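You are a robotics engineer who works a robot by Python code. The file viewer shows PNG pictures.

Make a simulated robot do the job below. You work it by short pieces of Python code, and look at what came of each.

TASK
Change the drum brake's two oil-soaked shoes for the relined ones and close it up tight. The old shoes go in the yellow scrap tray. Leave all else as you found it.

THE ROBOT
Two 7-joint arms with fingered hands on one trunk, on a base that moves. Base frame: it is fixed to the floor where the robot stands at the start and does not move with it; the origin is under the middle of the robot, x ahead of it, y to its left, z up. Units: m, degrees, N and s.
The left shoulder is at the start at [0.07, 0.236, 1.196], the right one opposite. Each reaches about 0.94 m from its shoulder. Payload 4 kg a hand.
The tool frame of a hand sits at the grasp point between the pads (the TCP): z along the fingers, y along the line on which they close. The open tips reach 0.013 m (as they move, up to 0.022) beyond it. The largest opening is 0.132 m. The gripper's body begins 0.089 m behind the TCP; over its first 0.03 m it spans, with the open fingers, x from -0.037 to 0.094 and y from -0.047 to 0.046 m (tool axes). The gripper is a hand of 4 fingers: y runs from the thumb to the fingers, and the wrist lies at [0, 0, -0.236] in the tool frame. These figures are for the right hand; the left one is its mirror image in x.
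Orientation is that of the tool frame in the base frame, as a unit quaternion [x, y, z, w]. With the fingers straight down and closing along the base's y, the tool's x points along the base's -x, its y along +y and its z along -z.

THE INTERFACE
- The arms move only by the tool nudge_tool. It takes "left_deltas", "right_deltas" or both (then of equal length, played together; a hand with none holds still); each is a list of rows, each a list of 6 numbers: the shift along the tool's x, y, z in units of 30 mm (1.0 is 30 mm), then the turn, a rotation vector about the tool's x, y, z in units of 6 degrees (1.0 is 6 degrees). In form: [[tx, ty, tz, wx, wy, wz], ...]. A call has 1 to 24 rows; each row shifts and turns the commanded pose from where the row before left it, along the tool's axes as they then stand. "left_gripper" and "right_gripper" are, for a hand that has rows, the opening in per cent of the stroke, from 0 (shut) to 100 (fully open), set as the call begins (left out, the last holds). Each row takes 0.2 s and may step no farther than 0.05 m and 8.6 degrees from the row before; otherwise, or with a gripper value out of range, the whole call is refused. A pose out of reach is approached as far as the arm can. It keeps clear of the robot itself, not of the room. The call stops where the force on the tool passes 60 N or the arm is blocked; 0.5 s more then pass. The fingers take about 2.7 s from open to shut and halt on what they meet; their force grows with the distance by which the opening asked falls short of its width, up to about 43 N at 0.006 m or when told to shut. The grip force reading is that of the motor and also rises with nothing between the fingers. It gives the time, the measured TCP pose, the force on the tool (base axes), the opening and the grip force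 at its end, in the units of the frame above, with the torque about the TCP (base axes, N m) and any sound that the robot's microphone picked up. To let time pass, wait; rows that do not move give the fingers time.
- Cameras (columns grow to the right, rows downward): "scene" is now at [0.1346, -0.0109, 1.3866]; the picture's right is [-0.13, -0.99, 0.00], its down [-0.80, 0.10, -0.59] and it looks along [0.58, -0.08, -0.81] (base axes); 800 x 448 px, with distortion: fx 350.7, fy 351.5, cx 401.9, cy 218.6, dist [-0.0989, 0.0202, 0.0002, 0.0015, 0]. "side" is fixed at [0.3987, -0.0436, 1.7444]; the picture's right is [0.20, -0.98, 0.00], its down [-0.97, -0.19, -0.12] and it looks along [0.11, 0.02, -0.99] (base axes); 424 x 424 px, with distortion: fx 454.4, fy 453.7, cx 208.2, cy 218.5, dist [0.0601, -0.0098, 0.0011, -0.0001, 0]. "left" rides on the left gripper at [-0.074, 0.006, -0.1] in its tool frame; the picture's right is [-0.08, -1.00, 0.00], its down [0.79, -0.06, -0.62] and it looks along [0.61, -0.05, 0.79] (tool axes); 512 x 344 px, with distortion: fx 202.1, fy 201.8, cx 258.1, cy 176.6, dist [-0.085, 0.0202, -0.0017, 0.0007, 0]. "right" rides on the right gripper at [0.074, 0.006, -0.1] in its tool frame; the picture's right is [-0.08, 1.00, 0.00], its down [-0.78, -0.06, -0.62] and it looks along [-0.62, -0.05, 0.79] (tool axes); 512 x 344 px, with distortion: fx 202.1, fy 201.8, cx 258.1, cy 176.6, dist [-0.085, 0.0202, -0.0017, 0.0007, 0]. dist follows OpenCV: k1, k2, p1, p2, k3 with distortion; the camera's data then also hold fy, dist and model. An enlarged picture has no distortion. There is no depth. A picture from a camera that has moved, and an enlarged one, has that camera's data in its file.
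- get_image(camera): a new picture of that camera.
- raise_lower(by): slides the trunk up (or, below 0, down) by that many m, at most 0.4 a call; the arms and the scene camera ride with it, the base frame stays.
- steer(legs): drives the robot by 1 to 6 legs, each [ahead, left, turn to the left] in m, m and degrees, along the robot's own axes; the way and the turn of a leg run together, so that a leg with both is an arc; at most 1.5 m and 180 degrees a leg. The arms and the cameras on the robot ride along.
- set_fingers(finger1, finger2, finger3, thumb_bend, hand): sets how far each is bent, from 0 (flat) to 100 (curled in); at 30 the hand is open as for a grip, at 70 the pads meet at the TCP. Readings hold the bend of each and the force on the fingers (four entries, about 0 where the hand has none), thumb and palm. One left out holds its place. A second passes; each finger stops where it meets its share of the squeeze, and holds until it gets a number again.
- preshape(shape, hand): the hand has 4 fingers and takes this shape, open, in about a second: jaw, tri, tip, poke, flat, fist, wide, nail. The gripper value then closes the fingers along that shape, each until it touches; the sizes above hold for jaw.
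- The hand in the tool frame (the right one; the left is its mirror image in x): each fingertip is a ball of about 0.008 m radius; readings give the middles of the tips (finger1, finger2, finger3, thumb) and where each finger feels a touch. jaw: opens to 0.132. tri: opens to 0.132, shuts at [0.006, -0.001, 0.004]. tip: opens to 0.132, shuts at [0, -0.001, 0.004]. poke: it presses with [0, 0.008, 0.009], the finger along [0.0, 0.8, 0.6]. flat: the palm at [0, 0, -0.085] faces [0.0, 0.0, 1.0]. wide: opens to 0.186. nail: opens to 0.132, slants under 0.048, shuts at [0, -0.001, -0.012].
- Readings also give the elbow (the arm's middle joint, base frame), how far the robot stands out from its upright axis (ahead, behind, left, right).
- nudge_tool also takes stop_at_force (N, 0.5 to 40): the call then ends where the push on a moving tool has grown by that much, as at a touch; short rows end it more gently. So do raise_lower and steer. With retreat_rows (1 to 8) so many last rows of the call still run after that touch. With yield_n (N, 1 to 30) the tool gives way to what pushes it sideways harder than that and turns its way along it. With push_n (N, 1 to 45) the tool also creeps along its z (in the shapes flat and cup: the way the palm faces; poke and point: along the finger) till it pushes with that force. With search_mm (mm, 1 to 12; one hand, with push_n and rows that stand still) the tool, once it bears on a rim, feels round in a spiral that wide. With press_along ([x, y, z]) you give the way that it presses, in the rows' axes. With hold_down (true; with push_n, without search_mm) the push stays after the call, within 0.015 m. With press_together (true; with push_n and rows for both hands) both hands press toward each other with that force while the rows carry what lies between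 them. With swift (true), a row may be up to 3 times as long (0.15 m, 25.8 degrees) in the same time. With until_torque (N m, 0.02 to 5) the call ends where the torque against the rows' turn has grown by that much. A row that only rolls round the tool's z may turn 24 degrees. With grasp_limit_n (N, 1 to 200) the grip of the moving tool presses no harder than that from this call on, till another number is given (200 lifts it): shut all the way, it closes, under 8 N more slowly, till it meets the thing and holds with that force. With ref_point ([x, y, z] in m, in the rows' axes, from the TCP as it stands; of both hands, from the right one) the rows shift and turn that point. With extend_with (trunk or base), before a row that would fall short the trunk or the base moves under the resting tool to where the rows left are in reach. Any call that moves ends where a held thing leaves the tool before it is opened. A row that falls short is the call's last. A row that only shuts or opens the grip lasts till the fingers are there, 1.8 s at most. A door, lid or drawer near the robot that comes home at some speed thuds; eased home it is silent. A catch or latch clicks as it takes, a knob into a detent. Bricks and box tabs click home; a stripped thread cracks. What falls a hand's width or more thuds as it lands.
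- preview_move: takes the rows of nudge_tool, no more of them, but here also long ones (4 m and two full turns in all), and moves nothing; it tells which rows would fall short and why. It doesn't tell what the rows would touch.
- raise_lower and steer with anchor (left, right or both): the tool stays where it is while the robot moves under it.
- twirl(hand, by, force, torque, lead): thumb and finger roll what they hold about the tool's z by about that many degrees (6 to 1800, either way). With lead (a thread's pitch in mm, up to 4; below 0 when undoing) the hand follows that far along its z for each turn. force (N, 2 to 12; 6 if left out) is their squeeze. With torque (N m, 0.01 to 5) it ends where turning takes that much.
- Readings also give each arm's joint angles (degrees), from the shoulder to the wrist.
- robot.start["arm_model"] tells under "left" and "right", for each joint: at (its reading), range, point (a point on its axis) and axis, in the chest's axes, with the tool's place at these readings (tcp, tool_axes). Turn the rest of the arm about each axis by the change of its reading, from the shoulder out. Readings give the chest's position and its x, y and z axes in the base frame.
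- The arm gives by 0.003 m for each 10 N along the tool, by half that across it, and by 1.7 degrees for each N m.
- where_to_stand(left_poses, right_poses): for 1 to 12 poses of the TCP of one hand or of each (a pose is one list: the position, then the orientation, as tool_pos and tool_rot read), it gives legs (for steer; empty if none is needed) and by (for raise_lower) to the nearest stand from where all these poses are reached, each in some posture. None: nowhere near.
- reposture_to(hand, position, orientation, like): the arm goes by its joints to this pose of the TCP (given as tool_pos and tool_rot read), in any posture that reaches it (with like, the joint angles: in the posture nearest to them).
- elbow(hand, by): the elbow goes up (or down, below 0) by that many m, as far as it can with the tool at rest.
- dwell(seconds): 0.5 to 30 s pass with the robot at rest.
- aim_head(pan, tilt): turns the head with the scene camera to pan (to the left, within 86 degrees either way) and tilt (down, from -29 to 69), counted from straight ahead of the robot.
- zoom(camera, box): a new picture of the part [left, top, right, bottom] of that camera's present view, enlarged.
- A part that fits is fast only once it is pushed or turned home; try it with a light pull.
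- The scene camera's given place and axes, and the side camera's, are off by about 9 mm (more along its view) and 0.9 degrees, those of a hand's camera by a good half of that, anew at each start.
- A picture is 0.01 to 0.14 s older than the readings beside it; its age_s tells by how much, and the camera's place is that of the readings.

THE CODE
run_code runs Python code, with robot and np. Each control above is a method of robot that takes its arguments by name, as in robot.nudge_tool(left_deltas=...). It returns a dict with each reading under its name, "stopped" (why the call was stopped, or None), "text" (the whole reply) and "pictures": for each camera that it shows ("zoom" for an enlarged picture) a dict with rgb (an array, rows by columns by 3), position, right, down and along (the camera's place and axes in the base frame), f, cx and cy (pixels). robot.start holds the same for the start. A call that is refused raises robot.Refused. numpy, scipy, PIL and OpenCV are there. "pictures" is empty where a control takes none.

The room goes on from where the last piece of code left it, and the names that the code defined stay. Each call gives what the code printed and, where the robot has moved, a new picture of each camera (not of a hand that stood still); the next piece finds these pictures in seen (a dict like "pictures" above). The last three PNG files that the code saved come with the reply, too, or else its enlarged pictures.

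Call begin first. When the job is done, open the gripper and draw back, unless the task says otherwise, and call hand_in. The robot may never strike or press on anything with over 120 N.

Request:
begin()

```text
The code runs in /workdir/runs/start0.
time: 0.0
left_tool_pos: [0.5353, 0.1645, 1.0641]
left_tool_rot: [0.0, 1.0, 0.0, -0.001]
left_wrist_force: [0.3, 0.1, -0.5]
left_moment: [-0.01, 0.03, -0.01]
left_finger_gap: 0.132
left_grip_force: 0.1
left_shape: jaw
left_bend: [30.0, 30.0, 30.0, 30.0]
left_finger forces: [0.1, 0.1, 0.1, 0.0, 0.0, 0.0]
left_fingertips: [[-0.0229, 0.0734, 0.0044], [-0.0006, 0.0738, 0.0049], [0.0227, 0.0741, 0.0051], [0.0008, -0.076, 0.0038]]
left_joint angles: [129.9, 27.7, -116.3, 97.4, -79.9, 33.6, -115.5]
left_elbow: [0.3272, 0.3706, 1.3906]
right_tool_pos: [0.4694, -0.2934, 1.0932]
right_tool_rot: [0.0, 1.0, 0.0, -0.001]
right_wrist_force: [0.5, 0.7, 0.6]
right_moment: [-0.01, 0.01, -0.01]
right_finger_gap: 0.1318
right_grip_force: 0.0
right_shape: jaw
right_bend: [30.0, 30.0, 30.0, 30.0]
right_finger forces: [0.0, 0.0, 0.0, 0.1, 0.1, 0.1]
right_fingertips: [[0.0228, 0.0737, 0.0049], [-0.0002, 0.0736, 0.005], [-0.023, 0.0738, 0.0051], [-0.0006, -0.0747, 0.0042]]
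right_joint angles: [-22.4, 142.5, 33.6, 112.9, -66.7, 42.2, 58.3]
right_elbow: [0.2022, -0.4298, 1.4497]
trunk travel left (down, up): [-0.675, 0.265]
robot x, y, heading: [0.0011, -0.0, -0.0]
stands out: [0.635, 0.288, 0.45, 0.517]
chest position: [0.0045, -0.0001, 1.1961]
chest axes: [[1.0, 0.0, -0.0033], [0.0, 1.0, 0.0004], [0.0033, -0.0004, 1.0]]
head pan, tilt: [-7.4, 53.9]
at 0 s; pictures: scene, right, left, side
```

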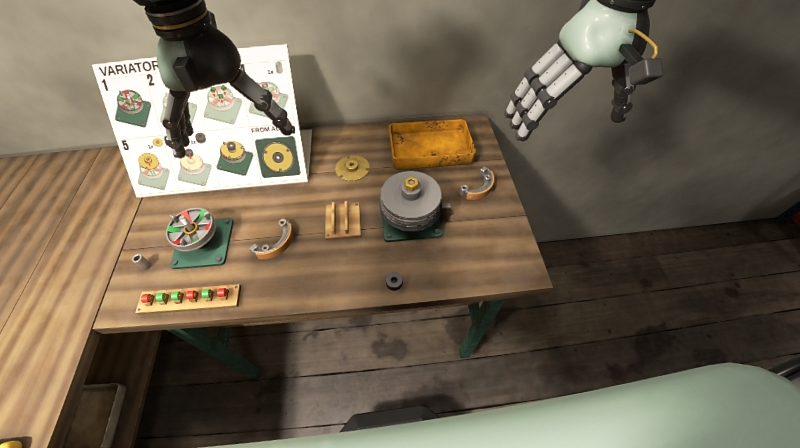

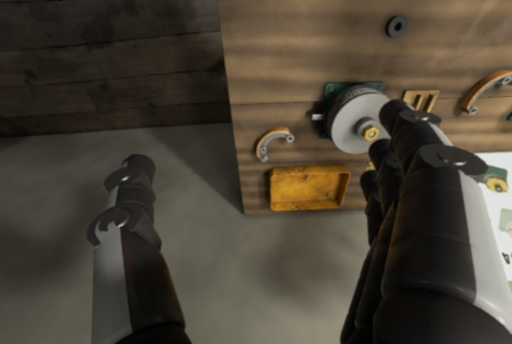

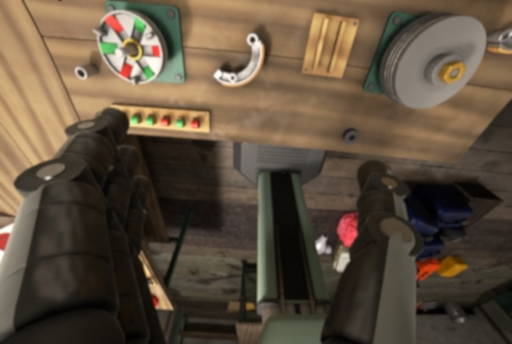

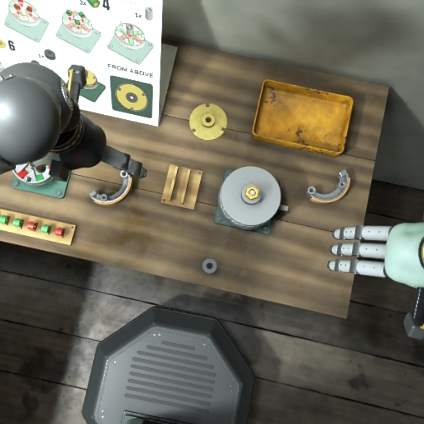

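```python
from PIL import Image
import cv2
def save(p,name):
    Image.fromarray(np.asarray(p['rgb']).astype(np.uint8)).save(name)
print(robot.start.keys())
z=robot.zoom(camera='side',box=[205,150,305,250]); print({k:v for k,v in z['pictures']['zoom'].items() if k!='rgb'}, z['pictures']['zoom']['rgb'].shape)
z2=robot.zoom(camera='scene',box=[350,160,510,250])
z3=robot.zoom(camera='scene',box=[240,190,380,270])
print(robot.start['arm_model'])
```

```text
dict_keys(['stopped', 'text', 'time', 'left_tool_pos', 'left_tool_rot', 'left_wrist_force', 'left_moment', 'left_finger_gap', 'left_grip_force', 'left_shape', 'left_bend', 'left_finger forces', 'left_fingertips', 'left_joint angles', 'left_elbow', 'right_tool_pos', 'right_tool_rot', 'right_wrist_force', 'right_moment', 'right_finger_gap', 'right_grip_force', 'right_shape', 'right_bend', 'right_finger forces', 'right_fingertips', 'right_joint angles', 'right_elbow', 'trunk travel left (down, up)', 'robot x, y, heading', 'stands out', 'chest position', 'chest axes', 'head pan, tilt', 'pictures', 'arm_model'])
{'position': array([ 0.3987, -0.0436,  1.7444]), 'right': array([ 0.195 , -0.9808,  0.    ]), 'down': array([-0.9742, -0.1937, -0.116 ]), 'along': array([ 0.1137,  0.0226, -0.9933]), 'f': 1926.2, 'cx': 14.0, 'cy': 290.4, 'age_s': 0.049} (424, 424, 3)
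{'left': {'at': [129.95, 27.69, -116.33, 97.44, -79.86, 33.55, -115.46], 'range': [[-66.0, 170.0], [-23.0, 147.0], [-147.0, 147.0], [2.0, 144.0], [-84.0, 84.0], [-115.0, 115.0], [-172.0, 172.0]], 'point': [[0.066, 0.1628, 0.0004], [0.066, 0.236, 0.0004], [0.1366, 0.2845, 0.0599], [0.3201, 0.3726, 0.1964], [0.487, 0.1465, 0.1736], [0.5265, 0.1651, 0.1084], [0.5268, 0.1651, 0.0534]], 'axis': [[0.0, -1.0, 0.0004], [-0.6446, 0.0003, 0.7645], [-0.677, -0.4649, -0.5706], [0.4202, 0.3924, -0.8182], [-0.7495, -0.3582, -0.5567], [-0.4295, 0.9031, -0.0027], [-0.0055, 0.0004, 1.0]], 'slides': [False, False, False, False, False, False, False], 'tcp': [0.5278, 0.165, -0.1279], 'tool_axes': [[-1.0, 0.0003, -0.0055], [0.0003, 1.0, -0.0004], [0.0055, -0.0004, -1.0]]}, 'right': {'at': [-22.44, 142.47, 33.61, 112.91, -66.72, 42.17, 58.26], 'range': [[-66.0, 170.0], [-23.0, 147.0], [-147.0, 147.0], [2.0, 144.0], [-84.0, 84.0], [-115.0, 115.0], [-172.0, 172.0]], 'point': [[0.066, -0.1618, 0.0006], [0.066, -0.235, 0.0006], [0.0973, -0.2985, 0.0771], [0.1985, -0.4327, 0.2555], [0.4173, -0.2653, 0.1957], [0.4624, -0.293, 0.1378], [0.4627, -0.293, 0.0828]], 'axis': [[0.0, -1.0, 0.0004], [-0.9255, 0.0002, 0.3787], [0.3003, -0.6088, 0.7343], [-0.3202, 0.6608, 0.6788], [0.6264, -0.3899, 0.675], [0.5263, 0.8503, 0.0027], [0.0055, -0.0003, -1.0]], 'slides': [False, False, False, False, False, False, False], 'tcp': [0.4637, -0.2931, -0.0985], 'tool_axes': [[-1.0, 0.0003, -0.0055], [0.0003, 1.0, -0.0003], [0.0055, -0.0003, -1.0]]}}
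at 0 s; pictures: 002_zoom.png, 003_zoom.png, 004_zoom.png
```

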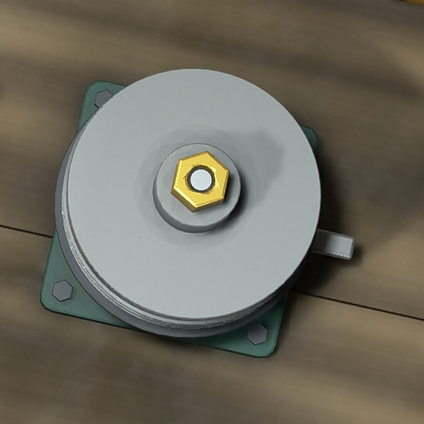

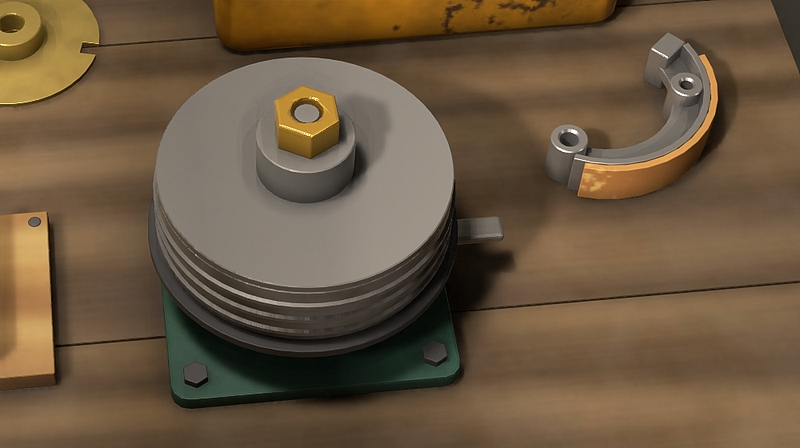

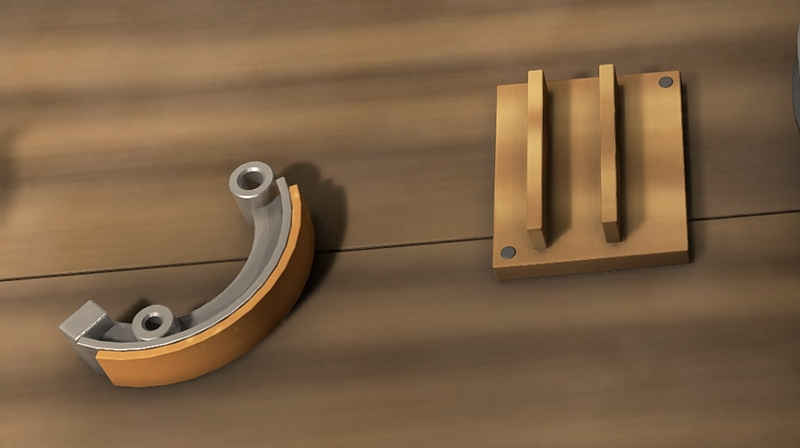

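```python
z=robot.zoom(camera='scene',box=[80,40,330,200])
z2=robot.zoom(camera='side',box=[290,150,370,230])
z3=robot.zoom(camera='side',box=[70,140,220,290])
for k,p in robot.start['pictures'].items(): print(k,{a:b for a,b in p.items() if a!='rgb'})
```

```text
scene {'position': array([ 0.1346, -0.0109,  1.3866]), 'right': array([-0.1289, -0.9917,  0.    ]), 'down': array([-0.8036,  0.1045, -0.5859]), 'along': array([ 0.581 , -0.0756, -0.8104]), 'f': 350.7, 'cx': 401.9, 'cy': 218.6, 'fy': 351.5, 'dist': array([-0.0989,  0.0202,  0.0002,  0.0015,  0.    ]), 'model': 'radial', 'age_s': 0.019}
right {'position': array([ 0.3973, -0.2882,  1.1925]), 'right': array([7.700e-02, 9.971e-01, 6.000e-04]), 'down': array([ 0.7855, -0.0611,  0.6158]), 'along': array([ 0.614 , -0.047 , -0.7879]), 'f': 202.1, 'cx': 258.1, 'cy': 176.6, 'fy': 201.8, 'dist': array([-0.085 ,  0.0202, -0.0017,  0.0007,  0.    ]), 'model': 'radial', 'age_s': 0.018}
left {'position': array([0.6088, 0.1693, 1.1637]), 'right': array([ 7.65e-02, -9.97e-01, -5.00e-04]), 'down': array([-0.783 , -0.0604,  0.6191]), 'along': array([-0.6173, -0.0469, -0.7853]), 'f': 202.1, 'cx': 258.1, 'cy': 176.6, 'fy': 201.8, 'dist': array([-0.085 ,  0.0202, -0.0017,  0.0007,  0.    ]), 'model': 'radial', 'age_s': 0.02}
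side {'position': array([ 0.3987, -0.0436,  1.7444]), 'right': array([ 0.195 , -0.9808,  0.    ]), 'down': array([-0.9742, -0.1937, -0.116 ]), 'along': array([ 0.1137,  0.0226, -0.9933]), 'f': 454.4, 'cx': 208.2, 'cy': 218.5, 'fy': 453.7, 'dist': array([ 0.0601, -0.0098,  0.0011, -0.0001,  0.    ]), 'model': 'radial', 'age_s': 0.049}
at 0 s; pictures: 005_zoom.png, 006_zoom.png, 007_zoom.png
```

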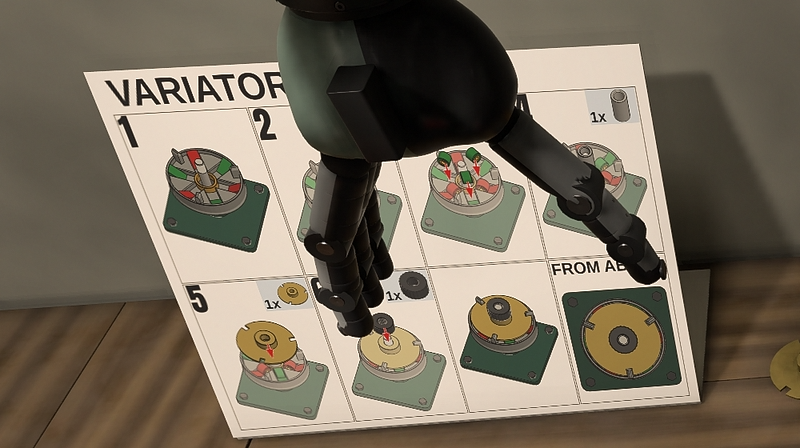

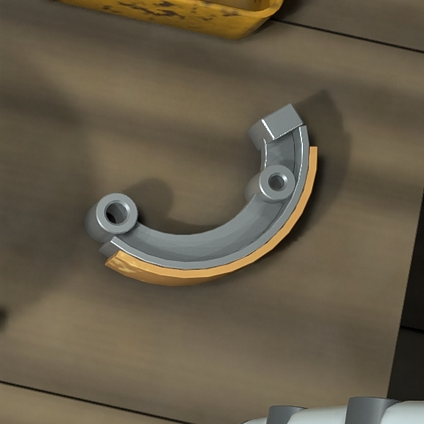

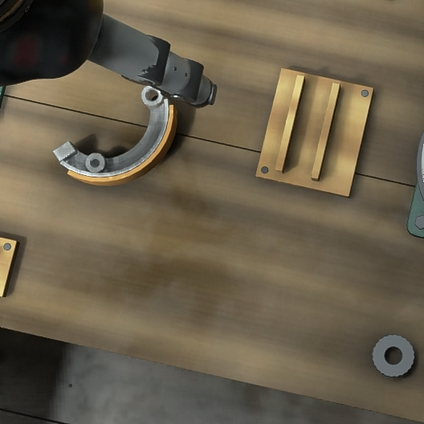

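```python
from scipy.spatial.transform import Rotation as Rot
np.set_printoptions(precision=4,suppress=True,linewidth=160)
def cam(p):
    return np.array(p['position'],float), np.array([p['right'],p['down'],p['along']],float)
def ray(p,u,v):
    o,R=cam(p)
    f=p['f']; fy=p.get('fy',f)
    if p.get('dist') is not None:
        K=np.array([[f,0,p['cx']],[0,fy,p['cy']],[0,0,1]])
        x,y=cv2.undistortPointsIter(np.array([[[u,v]]],float),K,np.array(p['dist'],float),None,None,(cv2.TERM_CRITERIA_COUNT|cv2.TERM_CRITERIA_EPS,100,1e-9))[0,0]
    else:
        x,y=(u-p['cx'])/f,(v-p['cy'])/fy
    d=R.T@np.array([x,y,1.]); return o,d/np.linalg.norm(d)
def onz(p,u,v,z):
    o,d=ray(p,u,v); return o+d*(z-o[2])/d[2]
def proj(p,X):
    o,R=cam(p); X=np.atleast_2d(X)
    c=(X-o)@R.T; f=p['f']; fy=p.get('fy',f)
    x=c[:,0]/c[:,2]; y=c[:,1]/c[:,2]
    if p.get('dist') is not None:
        k1,k2,p1,p2,k3=p['dist']; r2=x*x+y*y; s=1+k1*r2+k2*r2*r2+k3*r2**3
        x,y=x*s+2*p1*x*y+p2*(r2+2*x*x), y*s+p1*(r2+2*y*y)+2*p2*x*y
    return np.stack([f*x+p['cx'],fy*y+p['cy']],1)
def tri(*obs):
    A=np.zeros((3,3));b=np.zeros(3);rs=[]
    for p,u,v in obs:
        o,d=ray(p,u,v);M=np.eye(3)-np.outer(d,d);A+=M;b+=M@o;rs.append((o,M))
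    X=np.linalg.solve(A,b); return X,[round(float(np.linalg.norm(M@(X-o))),4) for o,M in rs]
def Z(c,box): return robot.zoom(camera=c,box=[float(b) for b in box])['pictures']['zoom']
S=robot.start['pictures']
zs=Z('side',[205,150,305,250]); zc=Z('scene',[350,160,510,250])
print('nut',tri((zs,201,179),(zc,307,112)), tri((zs,201,179),(zc,307,112),(S['left'],453,72),(S['right'],371,133)))
print('bolt FL',tri((zs,62,291),(zc,195,373)))
print('bolt FR',tri((zs,257,334),(zc,434,352)))
print('lever',tri((zs,353,238),(zc,498,217)))
zs2=Z('side',[290,150,370,230])
print('eye',tri((zs2,117,212),(zc,569,138)),'boss',tri((zs2,276,181),(zc,686,84)))
print('table corner',tri((S['side'],347,318),(S['scene'],553,288)),tri((S['side'],389,86),(S['scene'],488,115)))
```

```text
nut (array([ 0.5606, -0.0902,  0.903 ]), [0.0058, 0.0058]) (array([ 0.5746, -0.0959,  0.8739]), [0.0092, 0.0122, 0.0093, 0.0098])
bolt FL (array([ 0.5101, -0.0398,  0.8121]), [0.0056, 0.0056])
bolt FR (array([ 0.5089, -0.1365,  0.8098]), [0.0062, 0.0062])
lever (array([ 0.562 , -0.1722,  0.8246]), [0.006, 0.006])
eye (array([ 0.6059, -0.2141,  0.8179]), [0.0063, 0.0063]) boss (array([ 0.6304, -0.2731,  0.8175]), [0.0062, 0.0062])
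table corner (array([ 0.3654, -0.3337,  0.7893]), [0.0072, 0.0072]) (array([ 0.8637, -0.3418,  0.7993]), [0.0039, 0.0039])
at 0 s; pictures: 008_zoom.png, 009_zoom.png, 010_zoom.png
```

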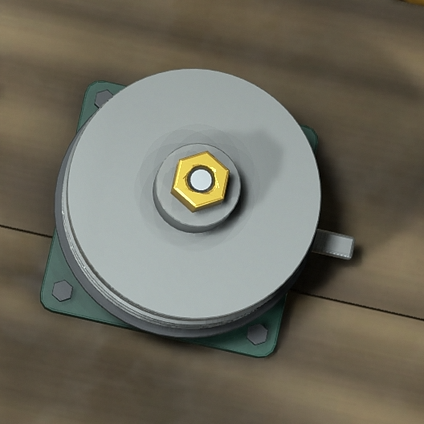

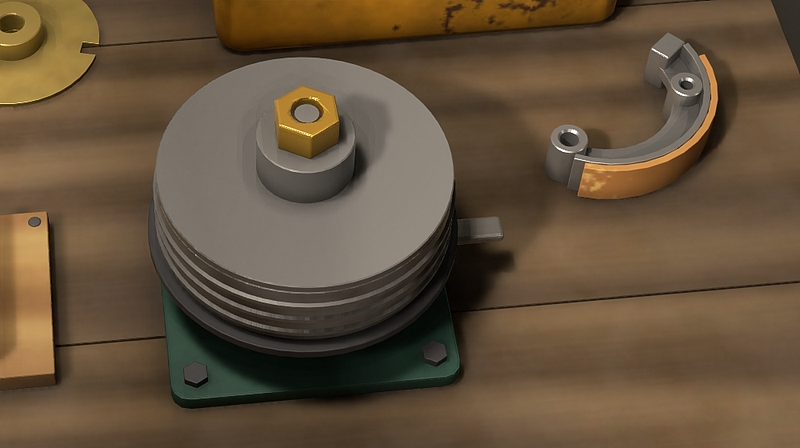

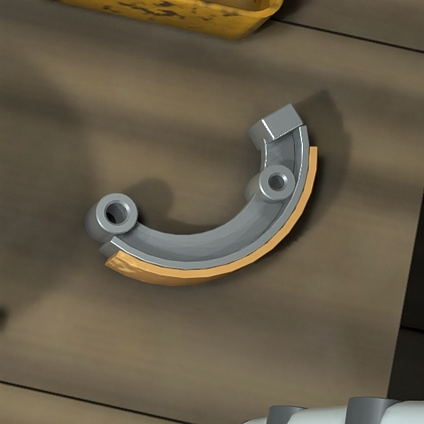

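```python
import pickle
last=dict(robot.start)
def upd(r):
    global last
    for k,v in r.items():
        if k not in('pictures',): last[k]=v
    return r
def pose(h,r=None):
    r=r or last
    return np.array(r[h+'_tool_pos'],float), Rot.from_quat(r[h+'_tool_rot']).as_matrix()
R0=np.diag([-1.,1,-1])
def Rz(a): return Rot.from_euler('z',a,degrees=True).as_matrix()
def Rx(a): return Rot.from_euler('x',a,degrees=True).as_matrix()
def Ry(a): return Rot.from_euler('y',a,degrees=True).as_matrix()
def down(yaw): return Rz(yaw)@R0
def mkrows(p0,Ra,p1,Rb,step=0.03,ang=6.,n=None):
    rv=Rot.from_matrix(Ra.T@Rb).as_rotvec()
    if n is None: n=max(1,int(np.ceil(np.linalg.norm(p1-p0)/step-1e-9)),int(np.ceil(np.degrees(np.linalg.norm(rv))/ang-1e-9)))
    rows=[];R=Ra.copy();d=(p1-p0)/n;dR=Rot.from_rotvec(rv/n).as_matrix()
    for i in range(n):
        rows.append([float(x) for x in list(R.T@d/0.03)+list(np.degrees(rv/n)/6)]);R=R@dR
    return rows
def yawof(R):
    M=R@R0.T; return np.degrees(np.arctan2(M[1,0],M[0,0]))
def st(h,r=None):
    r=r or last;p,R=pose(h,r)
    print(h,'p',p,'yaw %.1f'%yawof(R),'z',R[:,2],'F',r[h+'_wrist_force'],'M',r[h+'_moment'],'gap',r[h+'_finger_gap'],'gf',r[h+'_grip_force'],'stop',r.get('stopped'))
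def nud(h,rows,grip=None,**kw):
    a={h+'_deltas':rows}
    if grip is not None: a[h+'_gripper']=float(grip)
    return upd(robot.nudge_tool(**a,**kw))
def go(h,p=None,R=None,step=0.03,ang=6.,grip=None,v=True,**kw):
    p0,Ra=pose(h)
    p=p0 if p is None else np.array(p,float); R=Ra if R is None else R
    rows=mkrows(p0,Ra,p,R,step,ang)
    for i in range(0,len(rows),24):
        r=nud(h,rows[i:i+24],grip,**kw)
        if r['stopped']: break
    if v: st(h)
    return r
def prev(h,p,R):
    p0,Ra=pose(h)
    rows=mkrows(p0,Ra,np.array(p,float),R,n=12)
    r=robot.preview_move(**{h+'_deltas':rows}); return r['text']
print(prev('right',[0.52,-0.12,1.05],down(0)))
for y in (45,90,135,-45,-90): print(y,prev('right',[0.565,-0.093,0.9],down(y)))
```

```text
right hand would fall short: row 9, 10, 11, 12 (row 9: joint 2, 5 at its end (1 is at the shoulder); short by 0.014 m and 0.0 degrees; another posture of the arm reaches the last pose; with extend_with the robot looks for a place from which the rows are in reach)
right fingertips at the last pose, as now bent (base frame): [[0.497, -0.047, 1.046], [0.52, -0.047, 1.046], [0.543, -0.047, 1.046], [0.52, -0.196, 1.047]]
45 right hand would fall short: row 8, 9, 10, 11, 12 (row 8: joint 1, 2, 5 at its end (1 is at the shoulder); short by 0.016 m and 2.0 degrees; another posture of the arm reaches the last pose; with extend_with the robot looks for a place from which the rows are in reach)
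right fingertips at the last pose, as now bent (base frame): [[0.497, -0.057, 0.896], [0.513, -0.041, 0.896], [0.53, -0.024, 0.896], [0.619, -0.146, 0.897]]
90 right hand would fall short: row 8, 9, 10, 11, 12 (row 8: joint 1, 2, 5 at its end (1 is at the shoulder); short by 0.017 m and 5.0 degrees; another posture of the arm reaches the last pose; with extend_with the robot looks for a place from which the rows are in reach)
right fingertips at the last pose, as now bent (base frame): [[0.492, -0.116, 0.896], [0.492, -0.093, 0.896], [0.492, -0.07, 0.896], [0.641, -0.093, 0.897]]
135 right hand would fall short: row 8, 9, 10, 11, 12 (row 8: joint 1, 2, 5 at its end (1 is at the shoulder); short by 0.018 m and 8.0 degrees; another posture of the arm reaches the last pose; with extend_with the robot looks for a place from which the rows are in reach)
right fingertips at the last pose, as now bent (base frame): [[0.53, -0.162, 0.896], [0.514, -0.145, 0.896], [0.497, -0.129, 0.896], [0.619, -0.04, 0.897]]
-45 right hand would fall short: row 8, 9, 10, 11, 12 (row 8: joint 1, 2, 5 at its end (1 is at the shoulder); short by 0.017 m and 3.0 degrees; another posture of the arm reaches the last pose; with extend_with the robot looks for a place from which the rows are in reach)
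right fingertips at the last pose, as now bent (base frame): [[0.602, -0.025, 0.896], [0.618, -0.041, 0.896], [0.635, -0.057, 0.896], [0.513, -0.146, 0.897]]
-90 right hand would fall short: row 8, 9, 10, 11, 12 (row 8: joint 1, 2, 5 at its end (1 is at the shoulder); short by 0.016 m and 5.0 degrees; another posture of the arm reaches the last pose; with extend_with the robot looks for a place from which the rows are in reach)
right fingertips at the last pose, as now bent (base frame): [[0.64, -0.07, 0.896], [0.64, -0.093, 0.896], [0.64, -0.116, 0.896], [0.491, -0.093, 0.897]]
at 0 s; pictures: scene, side
```

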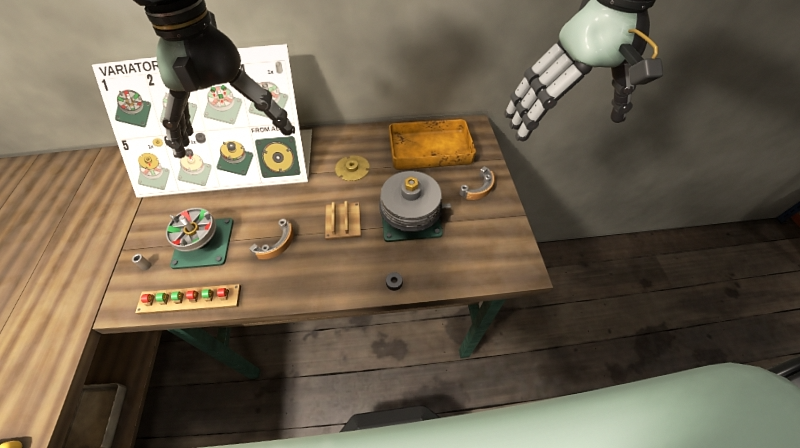

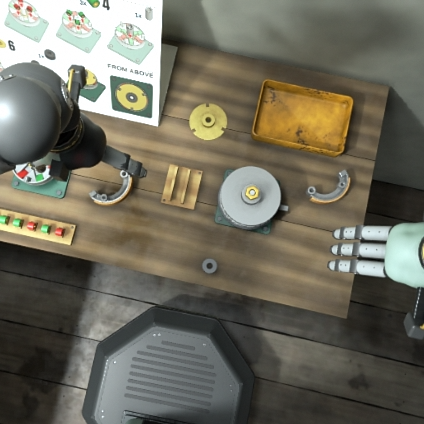

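```python
from scipy.optimize import least_squares
AM=robot.start['arm_model']
def fk(h,q,chest=None):
    m=AM[h]; T=np.eye(4); pts=[]
    for i in range(7):
        a=np.array(m['axis'][i]);a=a/np.linalg.norm(a);p=np.array(m['point'][i])
        pts.append(T[:3,:3]@p+T[:3,3])
        R=Rot.from_rotvec(a*np.radians(q[i]-m['at'][i])).as_matrix()
        M=np.eye(4);M[:3,:3]=R;M[:3,3]=p-R@p;T=T@M
    p=T[:3,:3]@np.array(m['tcp'])+T[:3,3];R=T[:3,:3]@np.array(m['tool_axes']).T
    c=np.array(last['chest position']) if chest is None else np.array(chest)
    return p+c,R,np.array(pts)+c
def ik(h,p,R,chest=None,q0=None,n=12,w=0.002):
    rg=np.array(AM[h]['range']);mid=rg.mean(1);half=(rg[:,1]-rg[:,0])/2;out=[]
    rng=np.random.default_rng(0)
    for t in range(n):
        q=q0 if (q0 is not None and t==0) else mid+half*rng.uniform(-.8,.8,7)
        def f(q):
            pp,RR,_=fk(h,q,chest)
            return np.r_[(pp-p),0.3*Rot.from_matrix(RR@R.T).as_rotvec(),w*((q-mid)/half)**3]
        s=least_squares(f,q,bounds=(rg[:,0],rg[:,1]),max_nfev=60)
        if np.linalg.norm(s.fun[:6])<0.002:
            mg=np.minimum(s.x-rg[:,0],rg[:,1]-s.x)
            if not any(np.abs(s.x-o[1]).max()<8 for o in out): out.append((mg.min(),s.x,fk(h,s.x,chest)[2][3]))
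    return sorted(out,key=lambda o:-o[0])
for dz in (0,0.12,0.24):
    c=np.array(last['chest position'])+[0,0,dz]
    for z in (0.85,1.0):
        for o in ik('right',np.array([0.565,-0.093,z]),down(45),c,n=8): print(dz,z,round(o[0]),o[1].round(),o[2])
```

```text
0 0.85 20 [ 105.   16. -121.   88.  -64.   16.   26.] [ 0.404  -0.3043  1.2718]
0 1.0 19 [ 125.   14. -125.   90.  -65.   34.   28.] [ 0.3598 -0.2955  1.382 ]
0.12 0.85 20 [  87.   15. -116.   76.  -64.    3.   18.] [ 0.4123 -0.2972  1.2865]
0.12 0.85 7 [  22.   -6.  -15.   85.    0. -108. -119.] [ 0.2273 -0.1903  1.0084]
0.12 1.0 20 [ 109.   16. -122.   89.  -64.   19.   27.] [ 0.3976 -0.3042  1.4161]
0.24 0.85 21 [ 27.  -2. -13.  59. -52. -84. -71.] [ 0.2586 -0.2184  1.1435]
0.24 0.85 21 [  66.   11. -102.   54.  -63.   -9.   -1.] [ 0.3865 -0.2685  1.293 ]
0.24 0.85 14 [ 58.  11. -81.  51. -70. -25. -13.] [ 0.3667 -0.2726  1.2564]
0.24 1.0 20 [  92.   15. -117.   80.  -64.    6.   21.] [ 0.4131 -0.3003  1.4338]
0.24 1.0 3 [  23.   -5.  -17.   88.    5. -112. -122.] [ 0.2355 -0.1932  1.1323]
at 0 s; pictures: none, as the robot has not moved
```

```python
def quat(R): return [float(x) for x in Rot.from_matrix(R).as_quat()]
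p=np.array([0.50,-0.24,1.09]);R=down(20)
sol=ik('right',p,R,q0=np.array([125,14,-125,90,-65,34,28.]),n=4)
for o in sol: print(round(o[0]),o[1].round(),o[2])
q=[o for o in sol if o[1][0]>80 and o[1][2]<-80][0][1]
r=upd(robot.reposture_to(hand='right',position=[float(x) for x in p],orientation=quat(R),like=[float(x) for x in q]))
print(r['text'])
```

```text
11 [ 145.   34. -132.  106.  -73.   40.   41.] [ 0.2589 -0.4122  1.4308]
time: 7.4
left_tool_pos: [0.5354, 0.1647, 1.064]
left_tool_rot: [0.0, 1.0, 0.0, -0.001]
left_wrist_force: [-0.6, -0.3, -0.5]
left_moment: [-0.02, 0.0, -0.01]
left_finger_gap: 0.132
left_grip_force: 0.1
left_shape: jaw
left_bend: [30.0, 30.0, 30.0, 30.0]
left_finger forces: [0.0, 0.0, 0.0, 0.0, 0.1, 0.0]
left_fingertips: [[-0.0229, 0.0734, 0.0044], [-0.0006, 0.0738, 0.0049], [0.0227, 0.0741, 0.0051], [0.0008, -0.076, 0.0038]]
left_joint angles: [129.8, 27.7, -116.1, 97.4, -80.2, 33.5, -115.6]
left_elbow: [0.3259, 0.3708, 1.3927]
right_tool_pos: [0.4985, -0.2406, 1.0892]
right_tool_rot: [-0.175, 0.984, -0.001, 0.0]
right_wrist_force: [-0.6, -0.5, -1.2]
right_moment: [0.01, -0.02, -0.04]
right_finger_gap: 0.1318
right_grip_force: 0.0
right_shape: jaw
right_bend: [30.0, 30.0, 30.0, 30.0]
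right_finger forces: [0.0, 0.0, 0.0, 0.0, 0.0, 0.1]
right_fingertips: [[0.0228, 0.0737, 0.0049], [-0.0002, 0.0736, 0.005], [-0.023, 0.0738, 0.0051], [-0.0006, -0.0747, 0.0042]]
right_joint angles: [143.8, 35.8, -129.0, 106.5, -75.8, 38.5, 40.5]
right_elbow: [0.2613, -0.4181, 1.424]
trunk travel left (down, up): [-0.675, 0.265]
robot x, y, heading: [0.0011, -0.0, -0.0]
stands out: [0.635, 0.288, 0.451, 0.501]
chest position: [0.0048, 0.0001, 1.1957]
chest axes: [[1.0, 0.0, -0.0036], [0.0, 1.0, 0.0003], [0.0036, -0.0003, 1.0]]
head pan, tilt: [-7.4, 53.9]
at 7 s; pictures: scene, right, side
```

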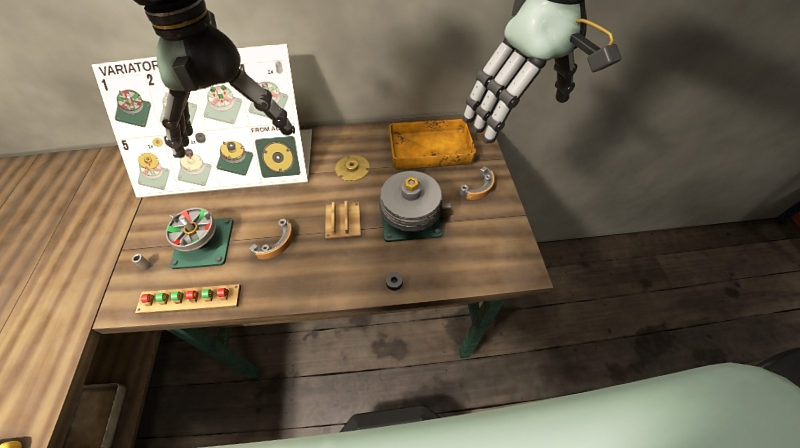

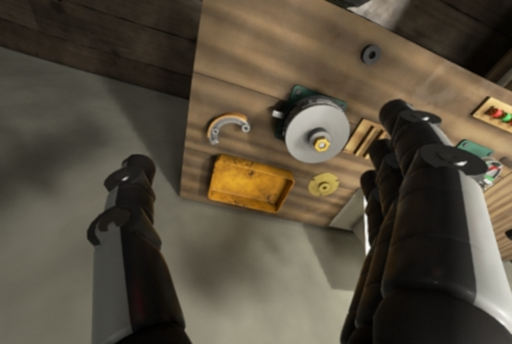

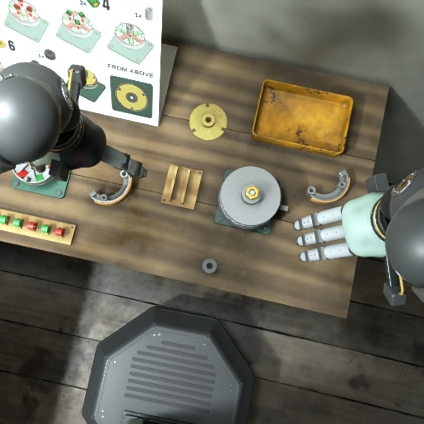

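```python
r=upd(robot.raise_lower(by=0.12)); st('left'); st('right')
go('left',[0.47,0.30,1.15])
print(prev('right',[0.565,-0.093,1.0],down(0)))
r=go('right',[0.565,-0.093,1.02],down(0)); print(r['right_joint angles'],r['right_elbow'],r['chest position'])
```

```text
left p [0.5354 0.1632 1.1838] yaw 0.0 z [-0.004  0.    -1.   ] F [0.2, -0.6, 0.4] M [0.03, 0.02, 0.02] gap 0.132 gf 0.1 stop None
right p [ 0.5015 -0.2407  1.2091] yaw 20.2 z [ 0.0004 -0.002  -1.    ] F [-0.3, 0.6, -0.1] M [-0.01, -0.02, 0.02] gap 0.1318 gf 0.1 stop None
left p [0.4695 0.3026 1.1499] yaw 0.0 z [-0.002  0.    -1.   ] F [-0.3, 0.0, -0.3] M [0.03, -0.01, -0.01] gap 0.132 gf 0.0 stop None
every row is in reach
right fingertips at the last pose, as now bent (base frame): [[0.541, -0.019, 0.996], [0.564, -0.019, 0.996], [0.587, -0.019, 0.996], [0.564, -0.168, 0.997]]
right p [ 0.5658 -0.0909  1.0214] yaw -0.1 z [-0.006  0.002 -1.   ] F [-0.6, -0.3, 0.8] M [0.03, 0.05, 0.01] gap 0.1318 gf 0.0 stop None
[114.4, 15.2, -124.3, 91.2, -61.9, 23.0, 74.7] [0.3905, -0.3004, 1.4409] [0.0059, 0.0017, 1.3153]
at 14 s; pictures: scene, right, left, side
```

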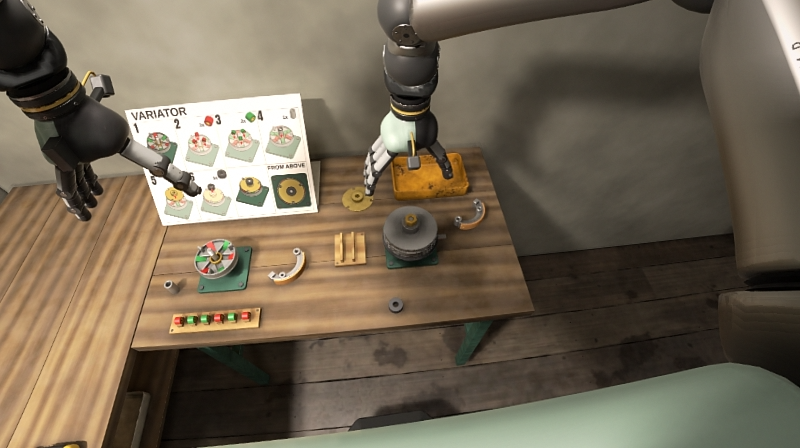

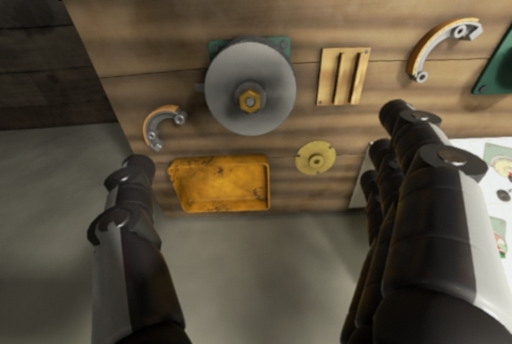

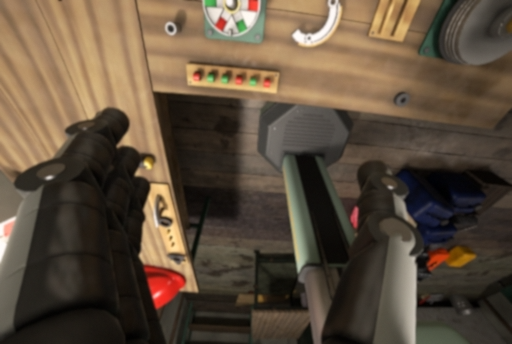

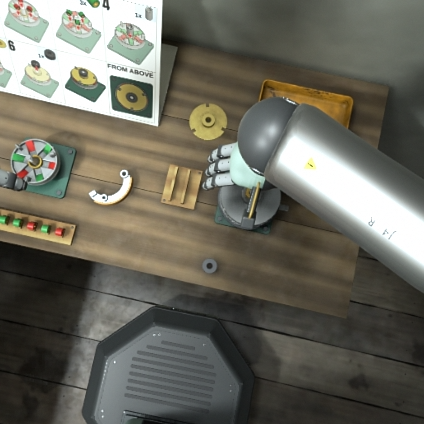

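```python
import copy
def img(c): return robot.get_image(camera=c)['pictures'][c]
def look(c,X,half=0.03,base=None,minw=None):
    p=base or img(c); H,W=p['rgb'].shape[:2]
    o,R=cam(p); d=(np.array(X)-o)@R[2]
    if d<0.02: return None
    u,v=proj(p,X)[0]
    if not(3<u<W-3 and 3<v<H-3): return None
    hh=max(half*p['f']/d,H/12.); hw=hh*W/H
    hh=min(hh,H/2);hw=min(hw,W/2)
    u=min(max(u,hw),W-hw);v=min(max(v,hh),H-hh)
    z=Z(c,[u-hw,v-hh,u+hw,v+hh]); z=dict(z); z['cam']=c
    return z
def ortho(p,C,half=0.02,n=200):
    # top view: up=+x, right=-y
    g=(np.arange(n)+.5-n/2)*2*half/n
    U,V=np.meshgrid(g,g)
    X=np.stack([C[0]-V,C[1]-U,np.full_like(U,C[2])],-1).reshape(-1,3)
    uv=proj(p,X).reshape(n,n,2).astype(np.float32)
    return cv2.remap(np.ascontiguousarray(p['rgb']),uv[...,0],uv[...,1],cv2.INTER_CUBIC)
def o2w(C,half,n,u,v):
    s=2*half/n; return np.array([C[0]-(v+.5-n/2)*s,C[1]-(u+.5-n/2)*s,C[2]])
def montage(ims,cols,name):
    h=max(i.shape[0] for i in ims);w=max(i.shape[1] for i in ims);rows=-(-len(ims)//cols)
    M=np.zeros((rows*h,cols*w,3),np.uint8)
    for k,i in enumerate(ims): M[k//cols*h:k//cols*h+i.shape[0],k%cols*w:k%cols*w+i.shape[1]]=i
    Image.fromarray(M).save(name)
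pr=img('right')
LM={'stud':onz(pr,249,101,0.895),'s1':onz(pr,366,51,0.80),'s2':onz(pr,320,103,0.80),'eyeR':onz(pr,181,119,0.815),'bossR':onz(pr,153,135,0.815),'eyeL':onz(pr,422,76,0.815),'hub':onz(pr,316,160,0.805),'knurl':onz(S['side'],210,266,0.805)}
for k,v in LM.items(): print(k,v)
views=[]
def shoot(c='right',names=None):
    b=img(c); V={'cam':c,'base':b,'pose':pose(c) if c in('left','right') else None,'z':{}}
    for k in (names or LM):
        z=look(c,LM[k],0.025,b)
        if z is not None: V['z'][k]=z
    views.append(V); return V
shoot()
for yaw,p in [(-50,[0.565,-0.093,0.99]),(60,[0.565,-0.093,0.99]),(120,[0.565,-0.093,0.99]),(180,[0.565,-0.093,0.99])]:
    if yaw==180: go('right',p,down(150),v=False)
    r=go('right',p,down(yaw)); print(r['right_joint angles']); shoot()
ims=[]
for V in views:
    for k in LM:
        ims.append(ortho(V['z'][k],LM[k],0.025,150) if k in V['z'] else np.zeros((150,150,3),np.uint8))
montage(ims,len(LM),'m.png')
```

```text
stud [ 0.56   -0.0987  0.895 ]
s1 [0.5298 0.0663 0.8   ]
s2 [0.6004 0.0073 0.8   ]
eyeR [ 0.6026 -0.2153  0.815 ]
bossR [ 0.6254 -0.2722  0.815 ]
eyeL [0.5639 0.1504 0.815 ]
hub [0.7061 0.009  0.805 ]
knurl [ 0.4105 -0.045   0.805 ]
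right p [ 0.5645 -0.0957  0.9904] yaw -50.0 z [ 0.0028 -0.0035 -1.    ] F [-0.2, 0.2, -0.3] M [0.02, 0.0, 0.01] gap 0.1318 gf 0.0 stop None
[106.4, 17.7, -117.6, 89.7, -67.7, 15.3, 121.2]
right p [ 0.564  -0.0926  0.9892] yaw 60.3 z [-0.0035 -0.002  -1.    ] F [-0.3, 0.1, -0.7] M [0.01, 0.01, -0.01] gap 0.1318 gf 0.0 stop None
[111.6, 14.8, -125.9, 91.1, -59.6, 20.3, 14.9]
right p [ 0.5645 -0.0938  0.9906] yaw 119.7 z [ 0.003   0.0052 -1.    ] F [0.4, 0.6, 0.1] M [0.01, 0.02, -0.01] gap 0.1318 gf 0.1 stop None
[112.7, 14.7, -127.4, 91.7, -57.6, 20.8, -43.8]
right p [ 0.5633 -0.0929  0.9913] yaw -179.5 z [ 0.002 -0.004 -1.   ] F [0.3, -0.3, 0.4] M [0.0, 0.05, 0.01] gap 0.1318 gf 0.0 stop None
[112.9, 14.1, -127.9, 91.4, -57.5, 21.0, -104.4]
at 27 s; pictures: scene, right, side, m.png
```

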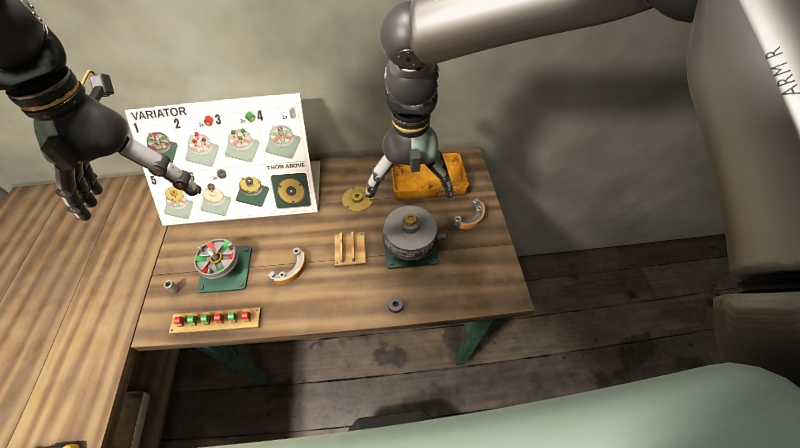

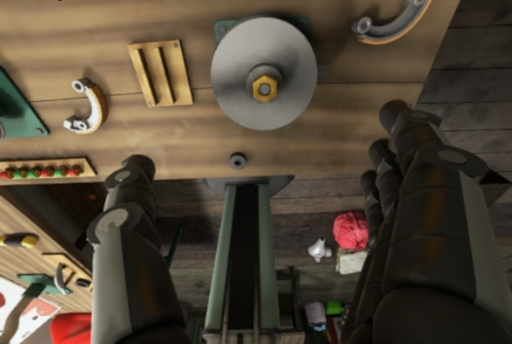

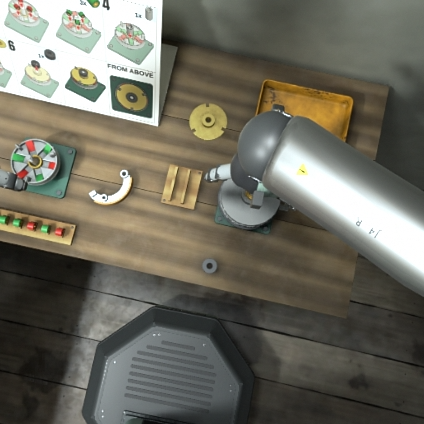

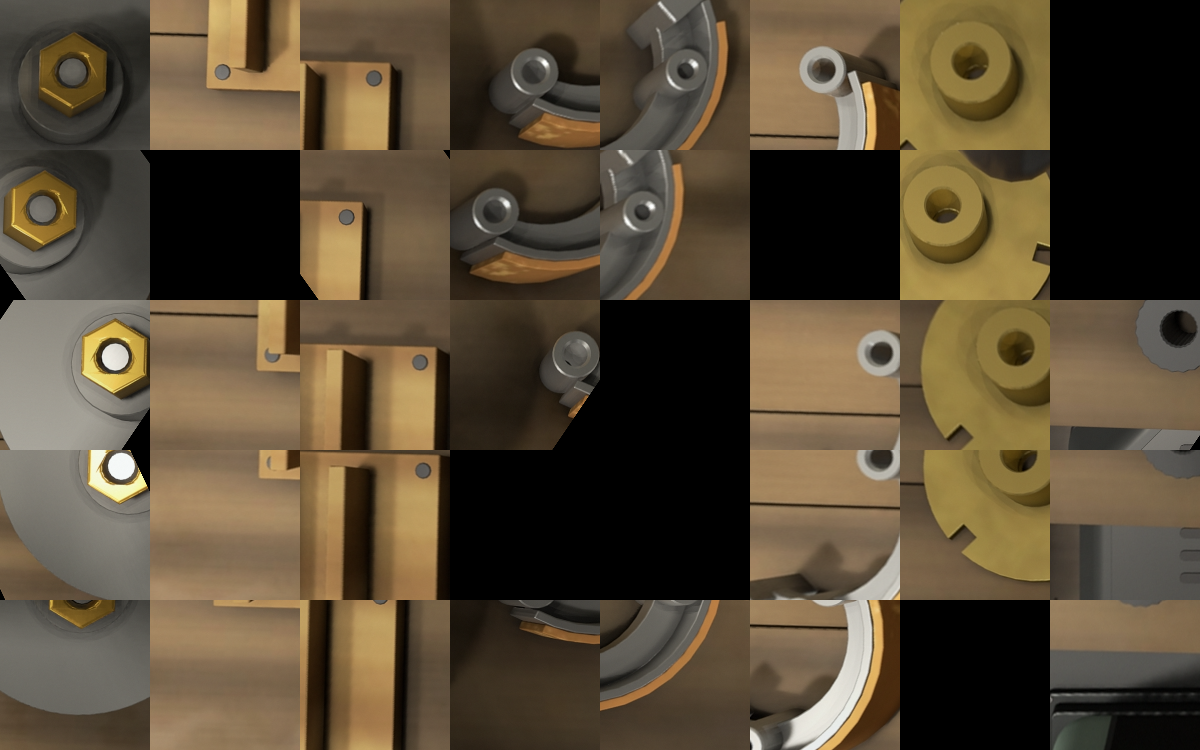

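```python
names=list(LM)
picks={0:{'stud':(72,72),'s1':(222,72),'s2':(374,78),'eyeR':(534,72),'bossR':(686,70),'eyeL':(823,69),'hub':(970,61)},
1:{'stud':(42,209),'s2':(346,217),'eyeR':(495,211),'bossR':(643,212),'hub':(942,205)},
2:{'stud':(115,357),'s1':(272,355),'s2':(419,362),'eyeR':(576,354),'eyeL':(881,353),'hub':(1015,346),'knurl':(1177,328)},
3:{'stud':(121,467),'s1':(274,463),'s2':(423,471),'eyeL':(881,458),'hub':(1020,454)},
4:{'s2':(380,597)}}
obs=[]
for i,d in picks.items():
    for k,(u,v) in d.items():
        X=o2w(LM[k],0.025,150,u-150*names.index(k),v-150*i)
        z=views[i]['z'][k]; obs.append((i,k,z,proj(z,X)[0]))
CAL={'right':np.zeros(6),'left':np.zeros(6),'scene':np.zeros(6),'side':np.zeros(6)}
def corr(p,c=None,x=None):
    c=c or p['cam']; x=CAL[c] if x is None else x
    o,R=cam(p); q=dict(p)
    q['position']=o+R.T@x[:3]
    R2=Rot.from_rotvec(x[3:]).as_matrix().T@R
    q['right'],q['down'],q['along']=R2; q['corr']=True
    return q
def ba(obs,LM,cams=('right',),fixLM=False,pw=0.02):
    ks=sorted(set(o[1] for o in obs))
    x0=np.r_[np.concatenate([CAL[c] for c in cams]),np.concatenate([LM[k] for k in ks])]
    nc=6*len(cams)
    def f(x):
        res=[]
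        for i,k,z,uv in obs:
            c=z['cam']; xc=x[6*cams.index(c):6*cams.index(c)+6] if c in cams else CAL[c]
            o,d=ray(corr(z,c,xc),*uv);X=x[nc+3*ks.index(k):nc+3*ks.index(k)+3]
            e=(X-o)-d*((X-o)@d);res+=list(e*1000)
        for j in range(len(cams)): res+=list(x[6*j:6*j+3]*1000*pw)+list(x[6*j+3:6*j+6]*570*pw)
        return np.array(res)
    s=least_squares(f,x0,loss='soft_l1')
    for j,c in enumerate(cams): CAL[c]=s.x[6*j:6*j+6]; print(c,CAL[c][:3]*1000,np.degrees(CAL[c][3:]))
    for j,k in enumerate(ks): LM[k]=s.x[nc+3*j:nc+3*j+3]; print(k,LM[k])
    e=np.linalg.norm(s.fun[:3*len(obs)].reshape(-1,3),axis=1); print('res mm',e.round(1))
    return s
s=ba(obs,LM)
ims=[]
for V in views:
    for k in LM:
        ims.append(ortho(corr(V['z'][k]),LM[k],0.015,150) if k in V['z'] else np.zeros((150,150,3),np.uint8))
montage(ims,len(LM),'m.png')
```

```text
right [ -1.0574 -18.0049  25.6811] [-0.361   0.0766  0.3528]
bossR [ 0.6511 -0.3064  0.7356]
eyeL [0.5839 0.1923 0.7311]
eyeR [ 0.6282 -0.2453  0.7261]
hub [0.7543 0.0267 0.7191]
knurl [ 0.55   -0.1796  1.1374]
s1 [0.5415 0.0914 0.7178]
s2 [0.6212 0.0225 0.717 ]
stud [ 0.5758 -0.1015  0.8258]
res mm [0.9 0.4 0.2 1.2 0.  0.2 0.2 0.1 0.3 0.6 0.  0.4 0.6 0.3 0.8 0.8 0.2 1.3 0.  0.9 0.3 0.7 0.2 0.8 0.9]
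at 27 s; pictures: m.png
```

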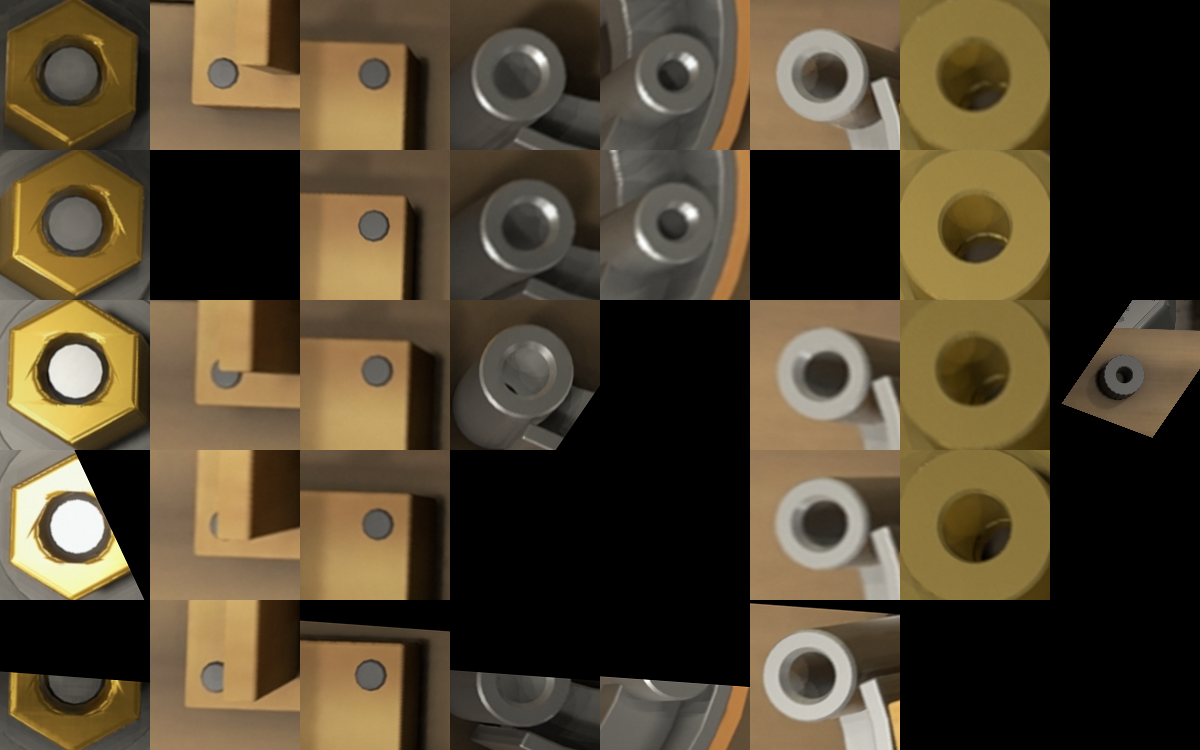

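```python
obs=[o for o in obs if o[1]!='knurl']
CAL['right']=np.zeros(6)
for k in LM: LM[k][2]+=0.03
s=ba(obs,LM,pw=0.1)
LM['knurl']=onz(S['side'],210,266,LM['s2'][2]+0.006)
def shoot(c='right',names=None,half=0.025):
    b=dict(img(c)); b['cam']=c; V={'cam':c,'base':b,'pose':pose(c) if c in('left','right') else None,'z':{}}
    bc=corr(b)
    for k in (names or LM):
        z=look(c,LM[k],half,bc)
        if z is not None: V['z'][k]=z
    views.append(V); return V
n0=len(views)
tour=[([0.60,-0.05,0.99],Ry(-20)@down(170)),([0.58,-0.16,0.98],Rx(20)@down(90)),([0.56,-0.10,0.98],Rx(-15)@down(70)),([0.52,-0.06,0.98],Ry(-22)@down(0)),([0.53,-0.10,0.97],Ry(20)@down(0)),([0.52,0.04,0.95],down(0)),([0.56,-0.2,0.97],down(0))]
for p,R in tour:
    t=prev('right',p,R)
    if not t.startswith('every row'): print('skip',p,t[:150]); continue
    r=go('right',p,R); shoot()
ims=[]
for V in views[n0:]:
    for k in LM:
        ims.append(ortho(corr(V['z'][k]),LM[k],0.015,150) if k in V['z'] else np.zeros((150,150,3),np.uint8))
montage(ims,len(LM),'m.png')
```

```text
right [-1.1484  0.0203  2.4414] [-0.3092  0.1697  0.202 ]
bossR [ 0.6526 -0.3079  0.7622]
eyeL [0.5831 0.1936 0.7587]
eyeR [ 0.6291 -0.2461  0.753 ]
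hub [0.7552 0.0281 0.746 ]
s1 [0.5408 0.0921 0.7453]
s2 [0.6212 0.0234 0.7441]
stud [ 0.5759 -0.1014  0.8538]
res mm [0.8 0.4 0.3 1.1 0.1 0.2 0.1 0.1 0.5 0.6 0.1 0.5 0.6 0.2 0.9 0.8 0.2 1.4 1.2 0.4 0.8 0.2 0.8 1. ]
right p [ 0.6018 -0.0512  0.9887] yaw 169.3 z [ 0.3425  0.0056 -0.9395] F [0.0, 0.0, 1.1] M [0.03, -0.01, 0.01] gap 0.1318 gf 0.0 stop None
right p [ 0.5801 -0.1588  0.9789] yaw 89.9 z [ 0.003   0.3425 -0.9395] F [0.1, -0.3, -0.6] M [0.04, 0.03, -0.03] gap 0.1318 gf 0.0 stop None
right p [ 0.5599 -0.0999  0.9817] yaw 69.4 z [-0.0033 -0.2613 -0.9653] F [-0.1, -0.5, -0.8] M [-0.02, 0.02, -0.01] gap 0.1318 gf 0.1 stop None
right p [ 0.5195 -0.0598  0.9796] yaw -0.1 z [ 0.377   0.0016 -0.9262] F [0.1, 0.2, -0.3] M [0.02, 0.0, -0.02] gap 0.1318 gf 0.0 stop None
right p [ 0.5314 -0.1002  0.9701] yaw 0.1 z [-0.3445 -0.0003 -0.9388] F [0.7, 0.6, 0.5] M [0.02, 0.01, -0.03] gap 0.1318 gf 0.0 stop None
right p [0.5209 0.0384 0.9503] yaw 0.0 z [ 0.006 -0.004 -1.   ] F [0.3, 0.0, 0.1] M [-0.01, -0.01, -0.02] gap 0.1318 gf 0.0 stop None
right p [ 0.5604 -0.1972  0.9706] yaw 0.1 z [-0.004 -0.    -1.   ] F [0.3, -0.2, -0.1] M [0.02, -0.02, 0.0] gap 0.1318 gf 0.1 stop None
at 44 s; pictures: scene, right, side, m.png
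```

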